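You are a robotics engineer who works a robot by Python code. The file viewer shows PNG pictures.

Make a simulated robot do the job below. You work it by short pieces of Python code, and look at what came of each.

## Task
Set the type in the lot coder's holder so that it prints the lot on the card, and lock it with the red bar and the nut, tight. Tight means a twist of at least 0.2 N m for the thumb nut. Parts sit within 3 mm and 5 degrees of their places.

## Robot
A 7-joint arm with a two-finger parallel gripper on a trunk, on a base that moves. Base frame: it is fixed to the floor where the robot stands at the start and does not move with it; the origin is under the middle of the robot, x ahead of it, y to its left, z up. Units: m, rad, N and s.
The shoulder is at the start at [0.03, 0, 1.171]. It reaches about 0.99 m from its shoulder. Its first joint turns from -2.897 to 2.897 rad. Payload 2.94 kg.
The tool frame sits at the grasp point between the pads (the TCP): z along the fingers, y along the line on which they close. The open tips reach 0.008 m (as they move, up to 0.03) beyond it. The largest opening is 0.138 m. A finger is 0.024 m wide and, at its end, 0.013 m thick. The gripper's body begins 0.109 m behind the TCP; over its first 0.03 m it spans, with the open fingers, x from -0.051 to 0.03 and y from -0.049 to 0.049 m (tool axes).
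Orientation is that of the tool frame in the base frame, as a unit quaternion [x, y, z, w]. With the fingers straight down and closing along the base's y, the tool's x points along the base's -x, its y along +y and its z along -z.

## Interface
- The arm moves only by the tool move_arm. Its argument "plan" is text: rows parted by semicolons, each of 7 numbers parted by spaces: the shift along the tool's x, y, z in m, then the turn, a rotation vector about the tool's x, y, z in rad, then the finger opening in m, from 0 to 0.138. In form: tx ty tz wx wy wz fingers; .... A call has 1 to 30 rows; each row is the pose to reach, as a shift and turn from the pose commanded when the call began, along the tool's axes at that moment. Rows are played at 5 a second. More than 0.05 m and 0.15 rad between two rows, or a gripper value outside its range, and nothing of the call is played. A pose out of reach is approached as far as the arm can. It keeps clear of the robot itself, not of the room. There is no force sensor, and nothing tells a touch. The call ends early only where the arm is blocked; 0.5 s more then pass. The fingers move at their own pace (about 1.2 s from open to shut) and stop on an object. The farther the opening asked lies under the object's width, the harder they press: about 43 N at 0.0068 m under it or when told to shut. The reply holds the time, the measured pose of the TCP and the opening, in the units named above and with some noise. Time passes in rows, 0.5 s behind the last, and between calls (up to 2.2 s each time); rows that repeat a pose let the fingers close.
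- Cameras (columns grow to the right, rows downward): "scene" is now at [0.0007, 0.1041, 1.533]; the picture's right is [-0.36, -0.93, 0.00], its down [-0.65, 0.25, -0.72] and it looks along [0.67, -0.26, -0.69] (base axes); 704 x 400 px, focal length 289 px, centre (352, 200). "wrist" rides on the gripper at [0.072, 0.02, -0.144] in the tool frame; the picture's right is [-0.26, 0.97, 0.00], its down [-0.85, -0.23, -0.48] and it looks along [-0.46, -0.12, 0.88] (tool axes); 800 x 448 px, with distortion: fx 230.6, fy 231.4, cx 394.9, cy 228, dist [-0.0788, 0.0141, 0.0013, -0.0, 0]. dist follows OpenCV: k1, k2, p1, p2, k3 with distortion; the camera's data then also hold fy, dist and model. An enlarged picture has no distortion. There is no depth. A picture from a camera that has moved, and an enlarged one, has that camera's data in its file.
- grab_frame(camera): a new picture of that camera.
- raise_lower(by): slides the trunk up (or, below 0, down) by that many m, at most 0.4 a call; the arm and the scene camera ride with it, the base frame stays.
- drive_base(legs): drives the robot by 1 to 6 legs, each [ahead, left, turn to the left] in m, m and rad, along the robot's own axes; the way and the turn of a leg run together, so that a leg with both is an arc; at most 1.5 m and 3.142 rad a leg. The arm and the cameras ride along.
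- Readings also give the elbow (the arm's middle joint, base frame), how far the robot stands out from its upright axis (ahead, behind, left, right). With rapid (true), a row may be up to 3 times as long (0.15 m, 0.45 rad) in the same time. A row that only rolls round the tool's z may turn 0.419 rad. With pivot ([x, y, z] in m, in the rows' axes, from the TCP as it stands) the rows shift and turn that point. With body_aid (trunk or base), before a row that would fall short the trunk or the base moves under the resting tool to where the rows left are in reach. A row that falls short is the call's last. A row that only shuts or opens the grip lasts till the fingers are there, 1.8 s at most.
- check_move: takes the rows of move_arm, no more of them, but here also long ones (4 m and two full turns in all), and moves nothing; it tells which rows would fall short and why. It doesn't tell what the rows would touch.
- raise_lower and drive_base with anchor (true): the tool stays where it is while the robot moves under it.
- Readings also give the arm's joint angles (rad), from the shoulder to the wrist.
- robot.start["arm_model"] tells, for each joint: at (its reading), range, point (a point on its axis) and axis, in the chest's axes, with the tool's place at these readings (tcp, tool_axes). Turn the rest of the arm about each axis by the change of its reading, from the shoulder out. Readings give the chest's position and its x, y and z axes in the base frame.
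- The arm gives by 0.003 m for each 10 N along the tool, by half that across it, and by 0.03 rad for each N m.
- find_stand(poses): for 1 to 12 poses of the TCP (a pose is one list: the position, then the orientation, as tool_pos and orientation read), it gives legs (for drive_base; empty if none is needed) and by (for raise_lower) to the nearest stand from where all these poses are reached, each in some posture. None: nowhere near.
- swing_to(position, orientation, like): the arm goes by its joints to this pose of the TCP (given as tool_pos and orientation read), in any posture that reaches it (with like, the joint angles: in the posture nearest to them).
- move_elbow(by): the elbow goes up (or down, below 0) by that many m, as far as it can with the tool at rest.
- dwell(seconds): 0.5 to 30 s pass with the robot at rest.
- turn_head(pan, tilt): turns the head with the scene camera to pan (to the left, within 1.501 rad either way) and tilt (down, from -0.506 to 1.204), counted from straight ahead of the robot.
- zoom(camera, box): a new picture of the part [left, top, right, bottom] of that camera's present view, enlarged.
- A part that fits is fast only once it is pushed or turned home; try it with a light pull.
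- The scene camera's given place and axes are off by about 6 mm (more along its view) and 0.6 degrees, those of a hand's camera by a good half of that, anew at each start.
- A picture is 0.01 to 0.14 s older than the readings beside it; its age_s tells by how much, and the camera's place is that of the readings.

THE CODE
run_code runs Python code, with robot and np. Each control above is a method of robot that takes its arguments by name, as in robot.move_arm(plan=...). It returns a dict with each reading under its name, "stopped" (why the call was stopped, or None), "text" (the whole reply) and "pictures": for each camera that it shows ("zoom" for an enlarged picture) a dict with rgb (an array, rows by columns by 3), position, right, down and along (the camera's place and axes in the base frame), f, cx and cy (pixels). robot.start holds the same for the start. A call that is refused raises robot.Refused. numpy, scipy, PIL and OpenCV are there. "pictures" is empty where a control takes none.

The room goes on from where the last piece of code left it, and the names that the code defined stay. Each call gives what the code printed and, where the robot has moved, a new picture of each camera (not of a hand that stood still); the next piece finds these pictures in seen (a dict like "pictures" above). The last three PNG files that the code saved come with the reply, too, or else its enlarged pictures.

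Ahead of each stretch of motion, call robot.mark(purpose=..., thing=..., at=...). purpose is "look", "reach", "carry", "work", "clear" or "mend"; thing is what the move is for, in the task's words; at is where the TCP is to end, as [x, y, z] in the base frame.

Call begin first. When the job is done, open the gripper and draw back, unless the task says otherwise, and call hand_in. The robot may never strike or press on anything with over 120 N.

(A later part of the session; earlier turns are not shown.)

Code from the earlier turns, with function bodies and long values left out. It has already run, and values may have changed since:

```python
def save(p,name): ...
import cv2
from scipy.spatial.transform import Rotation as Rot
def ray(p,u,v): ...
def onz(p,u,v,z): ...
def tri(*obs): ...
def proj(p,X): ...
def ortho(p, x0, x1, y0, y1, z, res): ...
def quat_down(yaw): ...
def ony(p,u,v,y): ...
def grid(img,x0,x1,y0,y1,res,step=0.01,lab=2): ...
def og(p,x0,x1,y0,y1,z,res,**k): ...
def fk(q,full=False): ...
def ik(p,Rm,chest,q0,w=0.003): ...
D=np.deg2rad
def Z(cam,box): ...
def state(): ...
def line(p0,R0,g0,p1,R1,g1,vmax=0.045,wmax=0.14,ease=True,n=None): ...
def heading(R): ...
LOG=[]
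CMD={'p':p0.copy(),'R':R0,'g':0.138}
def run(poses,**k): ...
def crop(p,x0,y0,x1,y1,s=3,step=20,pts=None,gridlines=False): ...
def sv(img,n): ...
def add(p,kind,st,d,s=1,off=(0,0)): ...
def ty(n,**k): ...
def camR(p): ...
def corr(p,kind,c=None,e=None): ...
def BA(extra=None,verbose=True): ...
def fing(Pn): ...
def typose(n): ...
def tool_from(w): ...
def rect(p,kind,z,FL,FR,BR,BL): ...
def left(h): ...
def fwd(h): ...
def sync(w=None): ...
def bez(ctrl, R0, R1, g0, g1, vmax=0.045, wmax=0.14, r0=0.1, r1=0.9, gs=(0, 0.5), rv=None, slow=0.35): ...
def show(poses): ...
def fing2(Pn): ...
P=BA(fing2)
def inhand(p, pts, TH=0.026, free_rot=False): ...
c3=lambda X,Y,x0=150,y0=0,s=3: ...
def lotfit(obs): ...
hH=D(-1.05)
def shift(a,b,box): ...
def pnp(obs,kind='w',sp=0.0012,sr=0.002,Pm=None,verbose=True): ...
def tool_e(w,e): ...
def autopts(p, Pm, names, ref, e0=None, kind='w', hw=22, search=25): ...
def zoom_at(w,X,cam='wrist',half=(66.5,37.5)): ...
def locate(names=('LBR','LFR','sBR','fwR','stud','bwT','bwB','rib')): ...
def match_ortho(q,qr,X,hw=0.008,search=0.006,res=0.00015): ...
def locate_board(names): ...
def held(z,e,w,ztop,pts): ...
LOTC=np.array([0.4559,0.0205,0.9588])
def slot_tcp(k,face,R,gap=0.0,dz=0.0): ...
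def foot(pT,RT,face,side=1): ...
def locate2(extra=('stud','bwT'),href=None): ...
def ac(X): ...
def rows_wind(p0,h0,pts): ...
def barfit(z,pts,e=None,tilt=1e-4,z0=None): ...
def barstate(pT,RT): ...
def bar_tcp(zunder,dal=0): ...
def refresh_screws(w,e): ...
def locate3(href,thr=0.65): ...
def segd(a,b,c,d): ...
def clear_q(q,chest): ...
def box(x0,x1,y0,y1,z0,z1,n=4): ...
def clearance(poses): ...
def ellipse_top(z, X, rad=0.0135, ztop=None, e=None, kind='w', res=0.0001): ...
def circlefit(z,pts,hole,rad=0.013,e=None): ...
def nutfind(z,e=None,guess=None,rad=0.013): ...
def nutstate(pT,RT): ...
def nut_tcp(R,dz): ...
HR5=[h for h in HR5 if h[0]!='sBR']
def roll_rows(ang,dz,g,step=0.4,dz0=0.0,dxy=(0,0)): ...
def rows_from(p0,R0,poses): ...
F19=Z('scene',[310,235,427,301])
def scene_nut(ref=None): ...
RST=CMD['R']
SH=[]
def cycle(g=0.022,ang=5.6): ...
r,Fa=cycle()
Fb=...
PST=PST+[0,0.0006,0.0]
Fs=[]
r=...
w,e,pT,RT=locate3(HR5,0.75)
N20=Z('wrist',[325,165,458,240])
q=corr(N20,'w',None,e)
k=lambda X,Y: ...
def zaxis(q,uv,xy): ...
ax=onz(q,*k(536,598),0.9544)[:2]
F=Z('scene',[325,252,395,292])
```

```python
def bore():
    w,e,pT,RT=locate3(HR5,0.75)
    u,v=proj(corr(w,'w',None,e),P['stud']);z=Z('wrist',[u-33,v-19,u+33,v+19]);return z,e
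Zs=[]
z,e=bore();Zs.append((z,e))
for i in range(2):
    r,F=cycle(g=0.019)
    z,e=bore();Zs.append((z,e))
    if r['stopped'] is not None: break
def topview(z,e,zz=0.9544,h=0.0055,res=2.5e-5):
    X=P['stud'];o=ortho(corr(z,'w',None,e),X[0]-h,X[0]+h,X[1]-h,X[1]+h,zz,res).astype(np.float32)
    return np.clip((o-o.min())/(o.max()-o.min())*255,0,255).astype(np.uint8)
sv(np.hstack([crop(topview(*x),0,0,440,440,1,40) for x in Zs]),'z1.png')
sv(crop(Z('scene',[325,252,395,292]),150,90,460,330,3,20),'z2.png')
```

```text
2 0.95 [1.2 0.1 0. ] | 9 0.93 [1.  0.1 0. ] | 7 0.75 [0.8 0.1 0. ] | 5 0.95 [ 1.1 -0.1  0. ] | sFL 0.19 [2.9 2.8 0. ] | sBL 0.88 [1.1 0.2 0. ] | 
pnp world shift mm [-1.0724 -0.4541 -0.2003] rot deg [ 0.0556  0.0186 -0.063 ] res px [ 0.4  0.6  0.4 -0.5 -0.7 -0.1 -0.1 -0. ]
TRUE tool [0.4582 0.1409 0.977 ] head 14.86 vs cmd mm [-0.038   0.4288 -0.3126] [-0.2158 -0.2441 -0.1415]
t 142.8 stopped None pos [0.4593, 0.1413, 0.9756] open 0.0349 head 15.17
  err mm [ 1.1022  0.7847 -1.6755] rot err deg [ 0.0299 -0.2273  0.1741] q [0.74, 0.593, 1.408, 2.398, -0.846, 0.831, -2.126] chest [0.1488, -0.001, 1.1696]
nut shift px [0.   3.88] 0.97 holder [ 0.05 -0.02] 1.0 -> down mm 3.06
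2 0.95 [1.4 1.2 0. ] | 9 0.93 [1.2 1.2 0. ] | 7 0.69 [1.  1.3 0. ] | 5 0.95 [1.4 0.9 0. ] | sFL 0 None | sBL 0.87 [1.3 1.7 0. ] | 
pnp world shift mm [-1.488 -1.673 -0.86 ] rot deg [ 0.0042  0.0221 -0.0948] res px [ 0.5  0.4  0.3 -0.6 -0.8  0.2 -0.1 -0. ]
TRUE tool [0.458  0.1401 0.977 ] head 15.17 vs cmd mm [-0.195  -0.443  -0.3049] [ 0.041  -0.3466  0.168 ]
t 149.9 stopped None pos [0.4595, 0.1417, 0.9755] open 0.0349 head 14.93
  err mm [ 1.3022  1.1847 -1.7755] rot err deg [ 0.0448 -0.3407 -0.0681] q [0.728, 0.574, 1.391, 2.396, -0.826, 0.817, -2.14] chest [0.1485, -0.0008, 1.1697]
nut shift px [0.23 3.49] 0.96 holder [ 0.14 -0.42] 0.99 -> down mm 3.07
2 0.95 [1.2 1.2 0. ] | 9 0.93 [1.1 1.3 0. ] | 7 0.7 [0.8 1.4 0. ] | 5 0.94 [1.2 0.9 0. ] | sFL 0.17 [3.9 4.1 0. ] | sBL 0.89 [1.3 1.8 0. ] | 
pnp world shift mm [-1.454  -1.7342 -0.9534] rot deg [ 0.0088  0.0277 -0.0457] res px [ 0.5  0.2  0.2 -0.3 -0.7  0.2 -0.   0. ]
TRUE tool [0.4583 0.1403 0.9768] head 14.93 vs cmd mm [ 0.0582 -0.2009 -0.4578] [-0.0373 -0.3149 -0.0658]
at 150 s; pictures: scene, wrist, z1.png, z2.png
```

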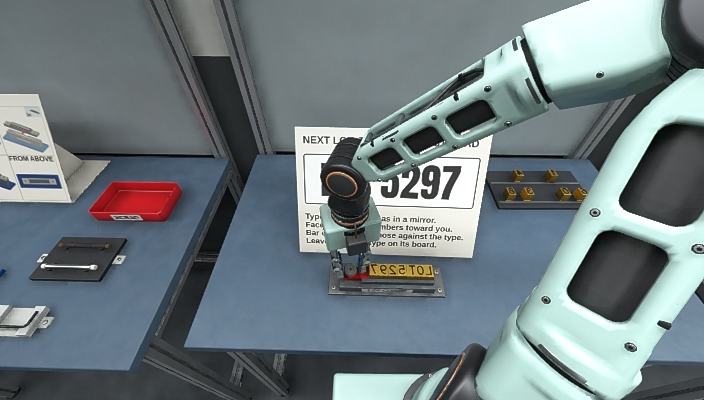

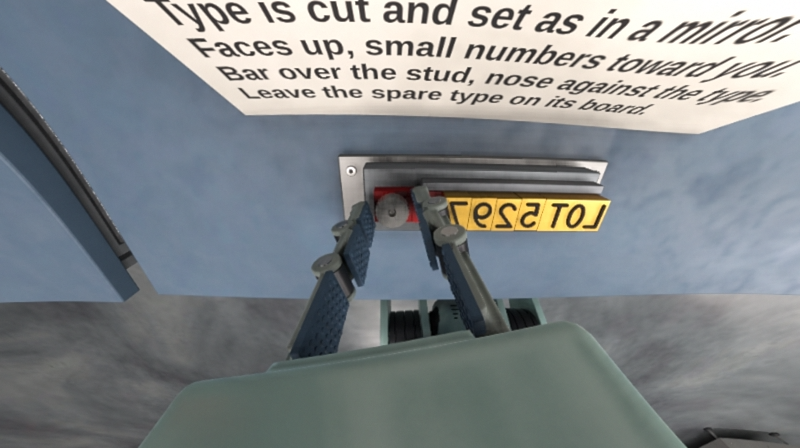

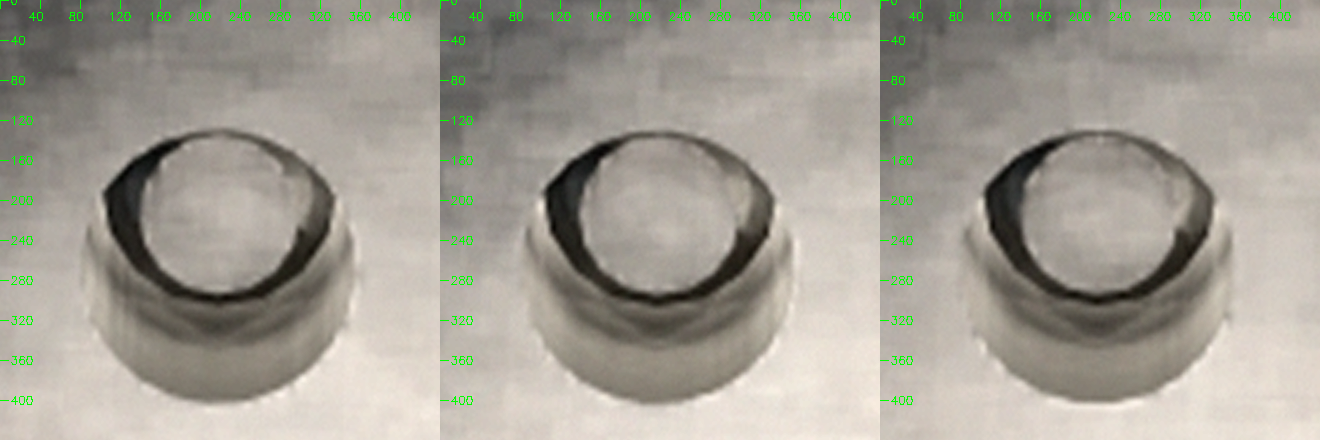

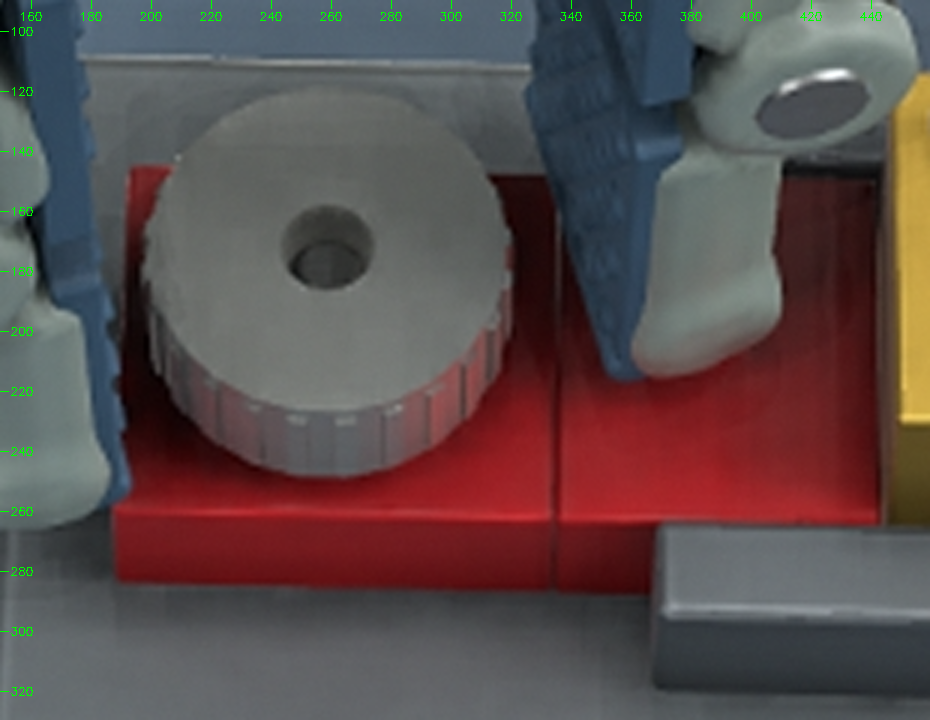

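```python
def ribs(e):
    w=robot.grab_frame(camera='wrist')['pictures']['wrist'];z=zoom_at(w,P['stud']);q=corr(z,'w',None,e)
    th=D(np.linspace(-50,50,500));zs=np.linspace(0.9473,0.9578,70)
    U=np.array([[proj(q,[0.458+0.0132*np.cos(t),0.1405+0.0132*np.sin(t),zz])-0.5 for t in th] for zz in zs[::2]],np.float32)
    im=cv2.remap(np.ascontiguousarray(z['rgb']),U[...,0],U[...,1],cv2.INTER_CUBIC).astype(np.float32)
    return cv2.resize(np.clip((im-im.min())/(im.max()-im.min())*255,0,255).astype(np.uint8),None,fx=2,fy=3)
w,e,pT,RT=locate3(HR5,0.75);h_before=heading(RT);rb0=ribs(e);q7_before=LOG[-1]['joint angles']
p_=CMD['p'].copy();robot.mark(purpose="work",thing="thumb nut",at=list(p_))
r=run([(p_,RST,0.018),(p_,RST*Rot.from_rotvec([0,0,0.04]),0.018),(p_,RST*Rot.from_rotvec([0,0,0.08]),0.018)])
w,e,pT,RT=locate3(HR5,0.75);rb1=ribs(e)
lag=heading(RT)-heading(CMD['R']);print('turned %.2f of %.2f deg; lag %.2f deg -> %.2f Nm'%(h_before-heading(RT),np.rad2deg(0.08),lag,D(lag)/0.03))
sv(np.vstack([rb0,rb1]),'z1.png')
```

```text
2 0.95 [1.2 1.2 0. ] | 9 0.93 [1.1 1.3 0. ] | 7 0.7 [0.8 1.4 0. ] | 5 0.95 [1.2 0.9 0. ] | sFL 0.17 [3.9 4.1 0. ] | sBL 0.88 [1.3 1.8 0. ] | 
pnp world shift mm [-1.4512 -1.7307 -0.9477] rot deg [ 0.0088  0.0281 -0.0458] res px [ 0.5  0.2  0.2 -0.4 -0.7  0.2 -0.   0. ]
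TRUE tool [0.4583 0.1403 0.9768] head 14.93 vs cmd mm [ 0.06   -0.1972 -0.4515] [-0.0373 -0.3145 -0.0659]
t 151.2 stopped None pos [0.4581, 0.1407, 0.9751] open 0.026 head 11.36
  err mm [-0.0978  0.1847 -2.1755] rot err deg [-0.3216 -0.2595  0.9478] q [0.717, 0.559, 1.377, 2.395, -0.81, 0.808, -2.089] chest [0.1485, -0.0011, 1.1697]
2 0.94 [2.4 1.2 0. ] | 9 0.93 [2.4 1.1 0. ] | 7 0.98 [2.  0.9 0. ] | 5 0.95 [2.4 1.2 0. ] | sFL 0.35 [2.9 0.5 0. ] | sBL 0.88 [2.5 0.4 0. ] | 
pnp world shift mm [-1.6154 -0.734   0.7322] rot deg [0.0349 0.1424 0.0571] res px [ 0.5  0.4  0.   0.   0.  -2.5 -0.3  0.3 -0.2  0.6]
TRUE tool [0.4579 0.1406 0.9767] head 11.42 vs cmd mm [-0.2506  0.0369 -0.5732] [-0.0827 -0.1561  1.0022]
turned 3.52 of 4.58 deg; lag 1.00 deg -> 0.58 Nm
at 151 s; pictures: scene, wrist, z1.png
```

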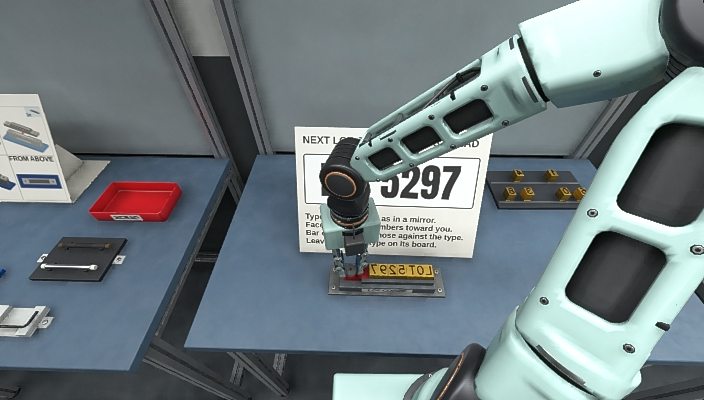

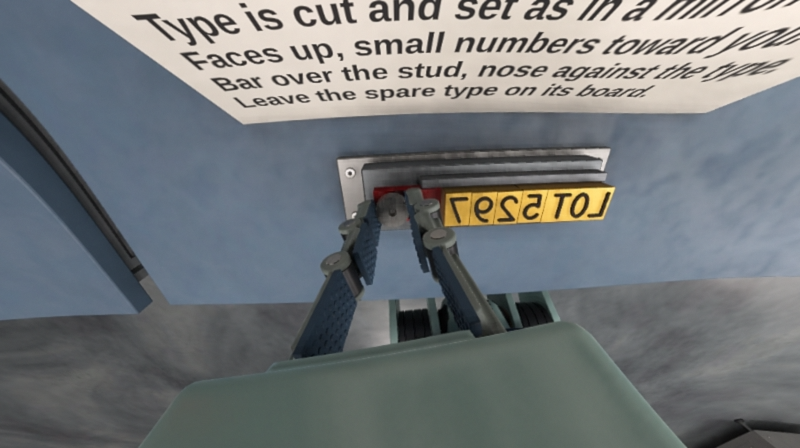

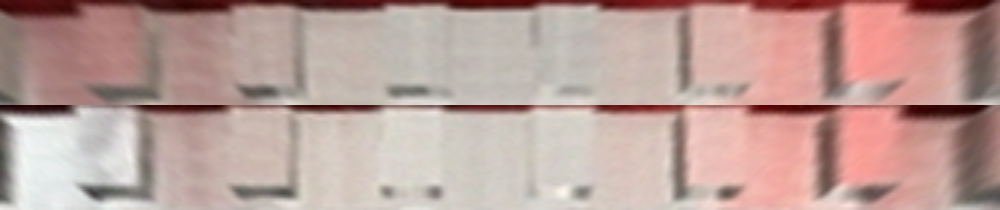

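```python
z_a=pT[2];p_=CMD['p'].copy();Rq=CMD['R']
robot.mark(purpose="work",thing="thumb nut",at=list(p_+[0,0,0.003]))
r=run([(p_+[0,0,0.003],Rq,0.018)])
w,e,pT,RT=locate3(HR5,0.75);rise=(pT[2]-z_a)*1000;print('hand rose mm',rise)
F,drop=scene_nut()
if drop>2.5:
    a=CMD['p'].copy();E=np.array([0.43,0.10,1.13])
    poses=[(a,Rq,0.04)]+bez([a,a+[0,0,0.08],E],Rq,Rq,0.04,0.138,gs=(0.3,0.95))
    print(clearance(poses).min(),robot.check_move(plan=rows_from(CMD['p'],CMD['R'],poses))['text'])
    robot.mark(purpose="clear",thing="thumb nut",at=list(E))
    r=run(poses)
    Ff=Z('scene',[325,245,450,311]);sv(crop(Ff,0,0,704,400,2,50),'z1.png')
    w=robot.grab_frame(camera='wrist')['pictures']['wrist'];u,v=proj(corr(w,'w'),LOTC+left(hH)*0.045)
    Zf=Z('wrist',[u-100,v-56,u+100,v+56]);sv(og(corr(Zf,'w'),0.425,0.49,-0.05,0.17,0.9588,0.00016),'z2.png')
    Bf=Z('scene',[483,158,600,224]);save(Bf,'z3.png')
```

```text
t 151.6 stopped None pos [0.4581, 0.1407, 0.9751] open 0.026 head 11.14
  err mm [-0.0978  0.1847 -5.1755] rot err deg [-0.0933 -0.2387  0.7197] q [0.721, 0.555, 1.381, 2.396, -0.808, 0.806, -2.086] chest [0.1492, -0.0007, 1.1695]
2 0.94 [2.1 1.5 0. ] | 9 0.93 [2.  1.3 0. ] | 7 0.98 [1.6 1.1 0. ] | 5 0.95 [2.1 1.5 0. ] | sFL 0.33 [2.1 0.4 0. ] | sBL 0.87 [1.7 0.5 0. ] | 
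pnp world shift mm [-1.0987 -0.8058  1.1572] rot deg [-0.0045  0.0864 -0.0532] res px [ 0.4  0.9  0.2  0.  -0.1 -2.8 -0.4  0.2 -0.2  0.3]
TRUE tool [0.4579 0.1406 0.9767] head 11.04 vs cmd mm [-0.2864  0.076  -3.6132] [-0.1545 -0.1998  0.6217]
hand rose mm -0.039993648333735976
nut shift px [0.31 4.09] 0.96 holder [0.62 0.22] 0.99 -> down mm 3.03
0.05775057167956935 every row is in reach
t 153.9 stopped None pos [0.4295, 0.1007, 1.1288] open 0.138 head 9.98
  err mm [-0.5  0.7 -1.2] rot err deg [ 0.2491 -0.2075 -0.4322] q [1.337, 0.67, 2.15, 2.292, -0.569, 1.302, -2.222] chest [0.1486, -0.0007, 1.1697]
at 154 s; pictures: scene, wrist, z1.png, z2.png, z3.png
```

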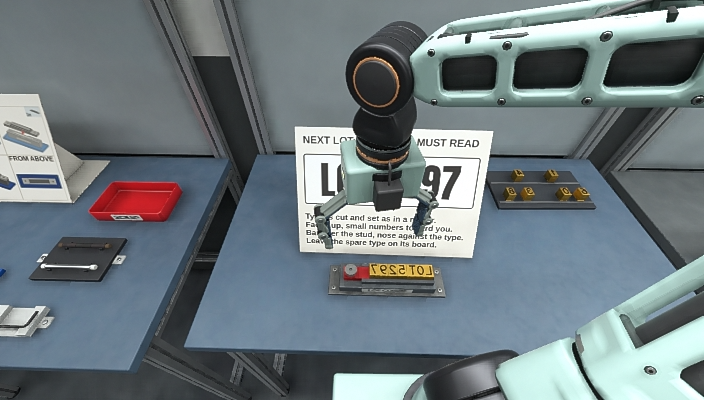

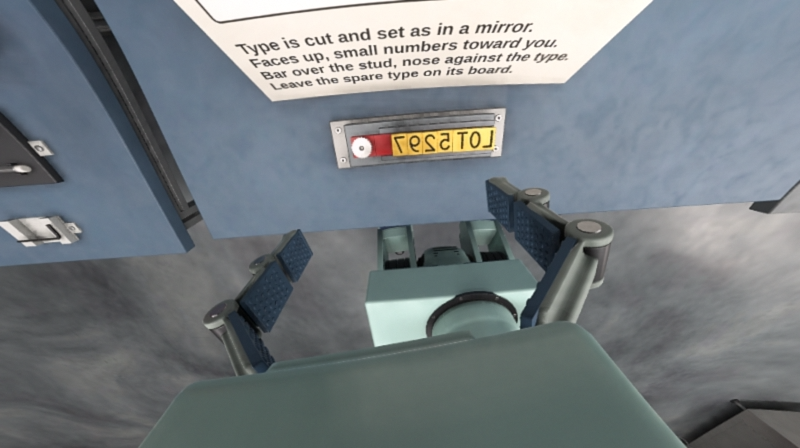

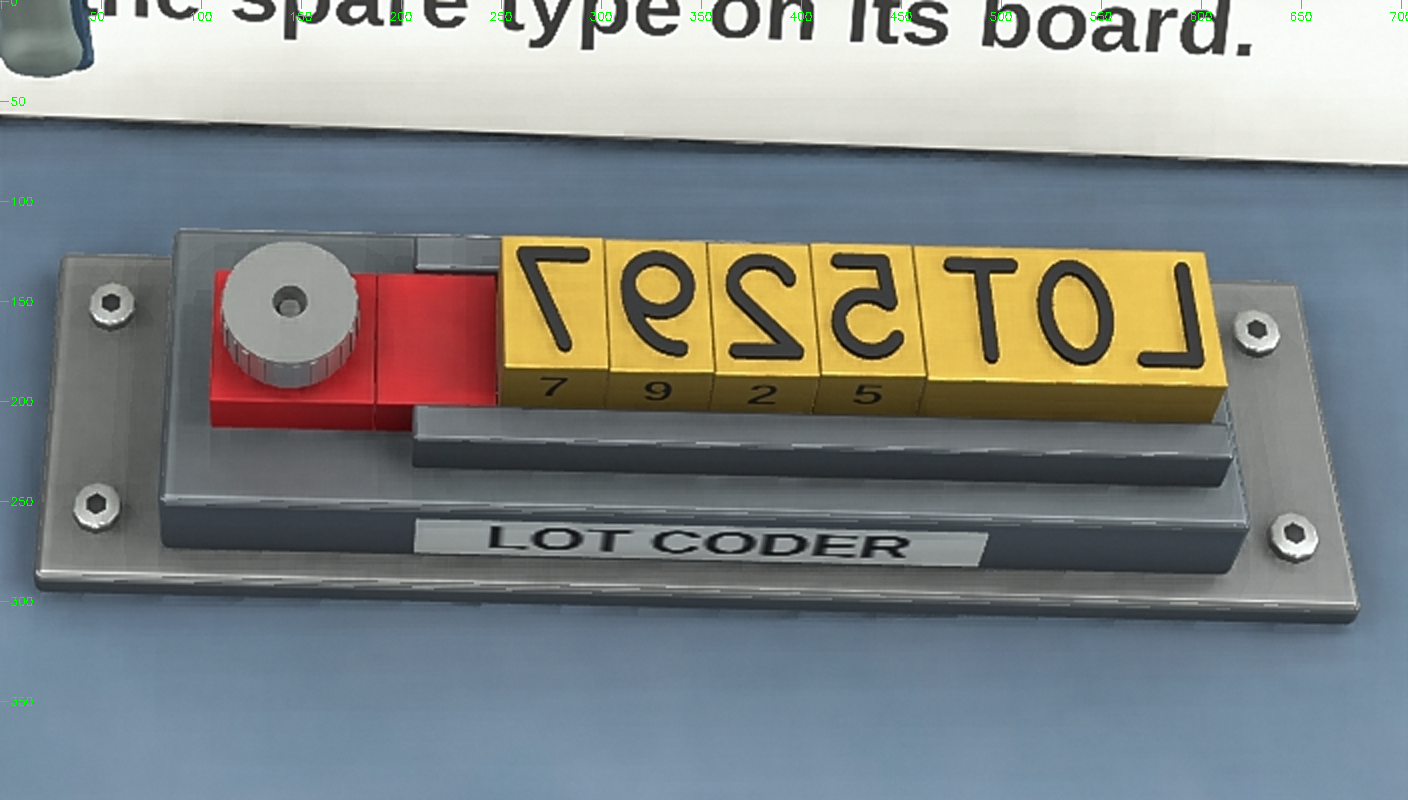

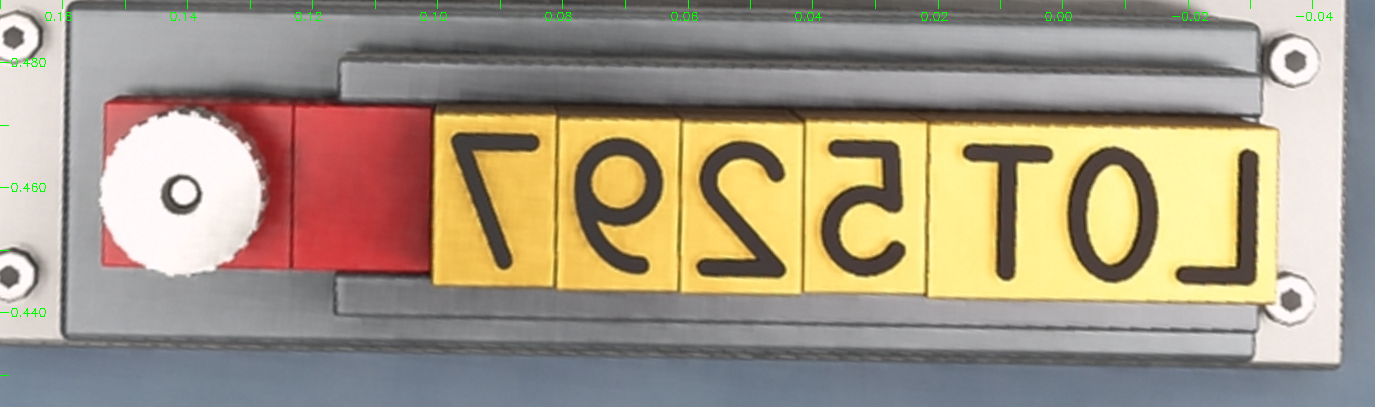

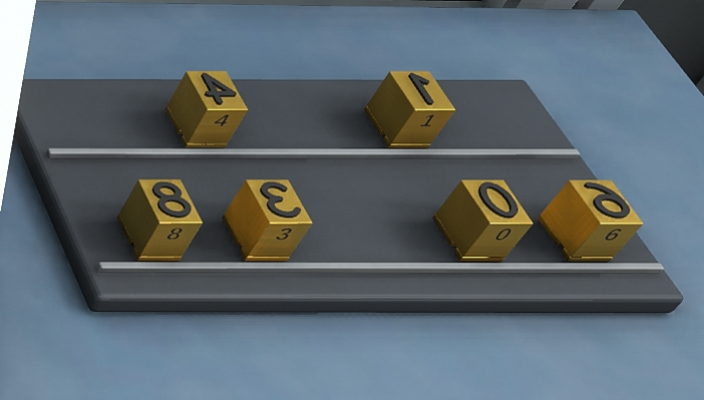

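Request:
hand_in()

```text
Handed in.
```

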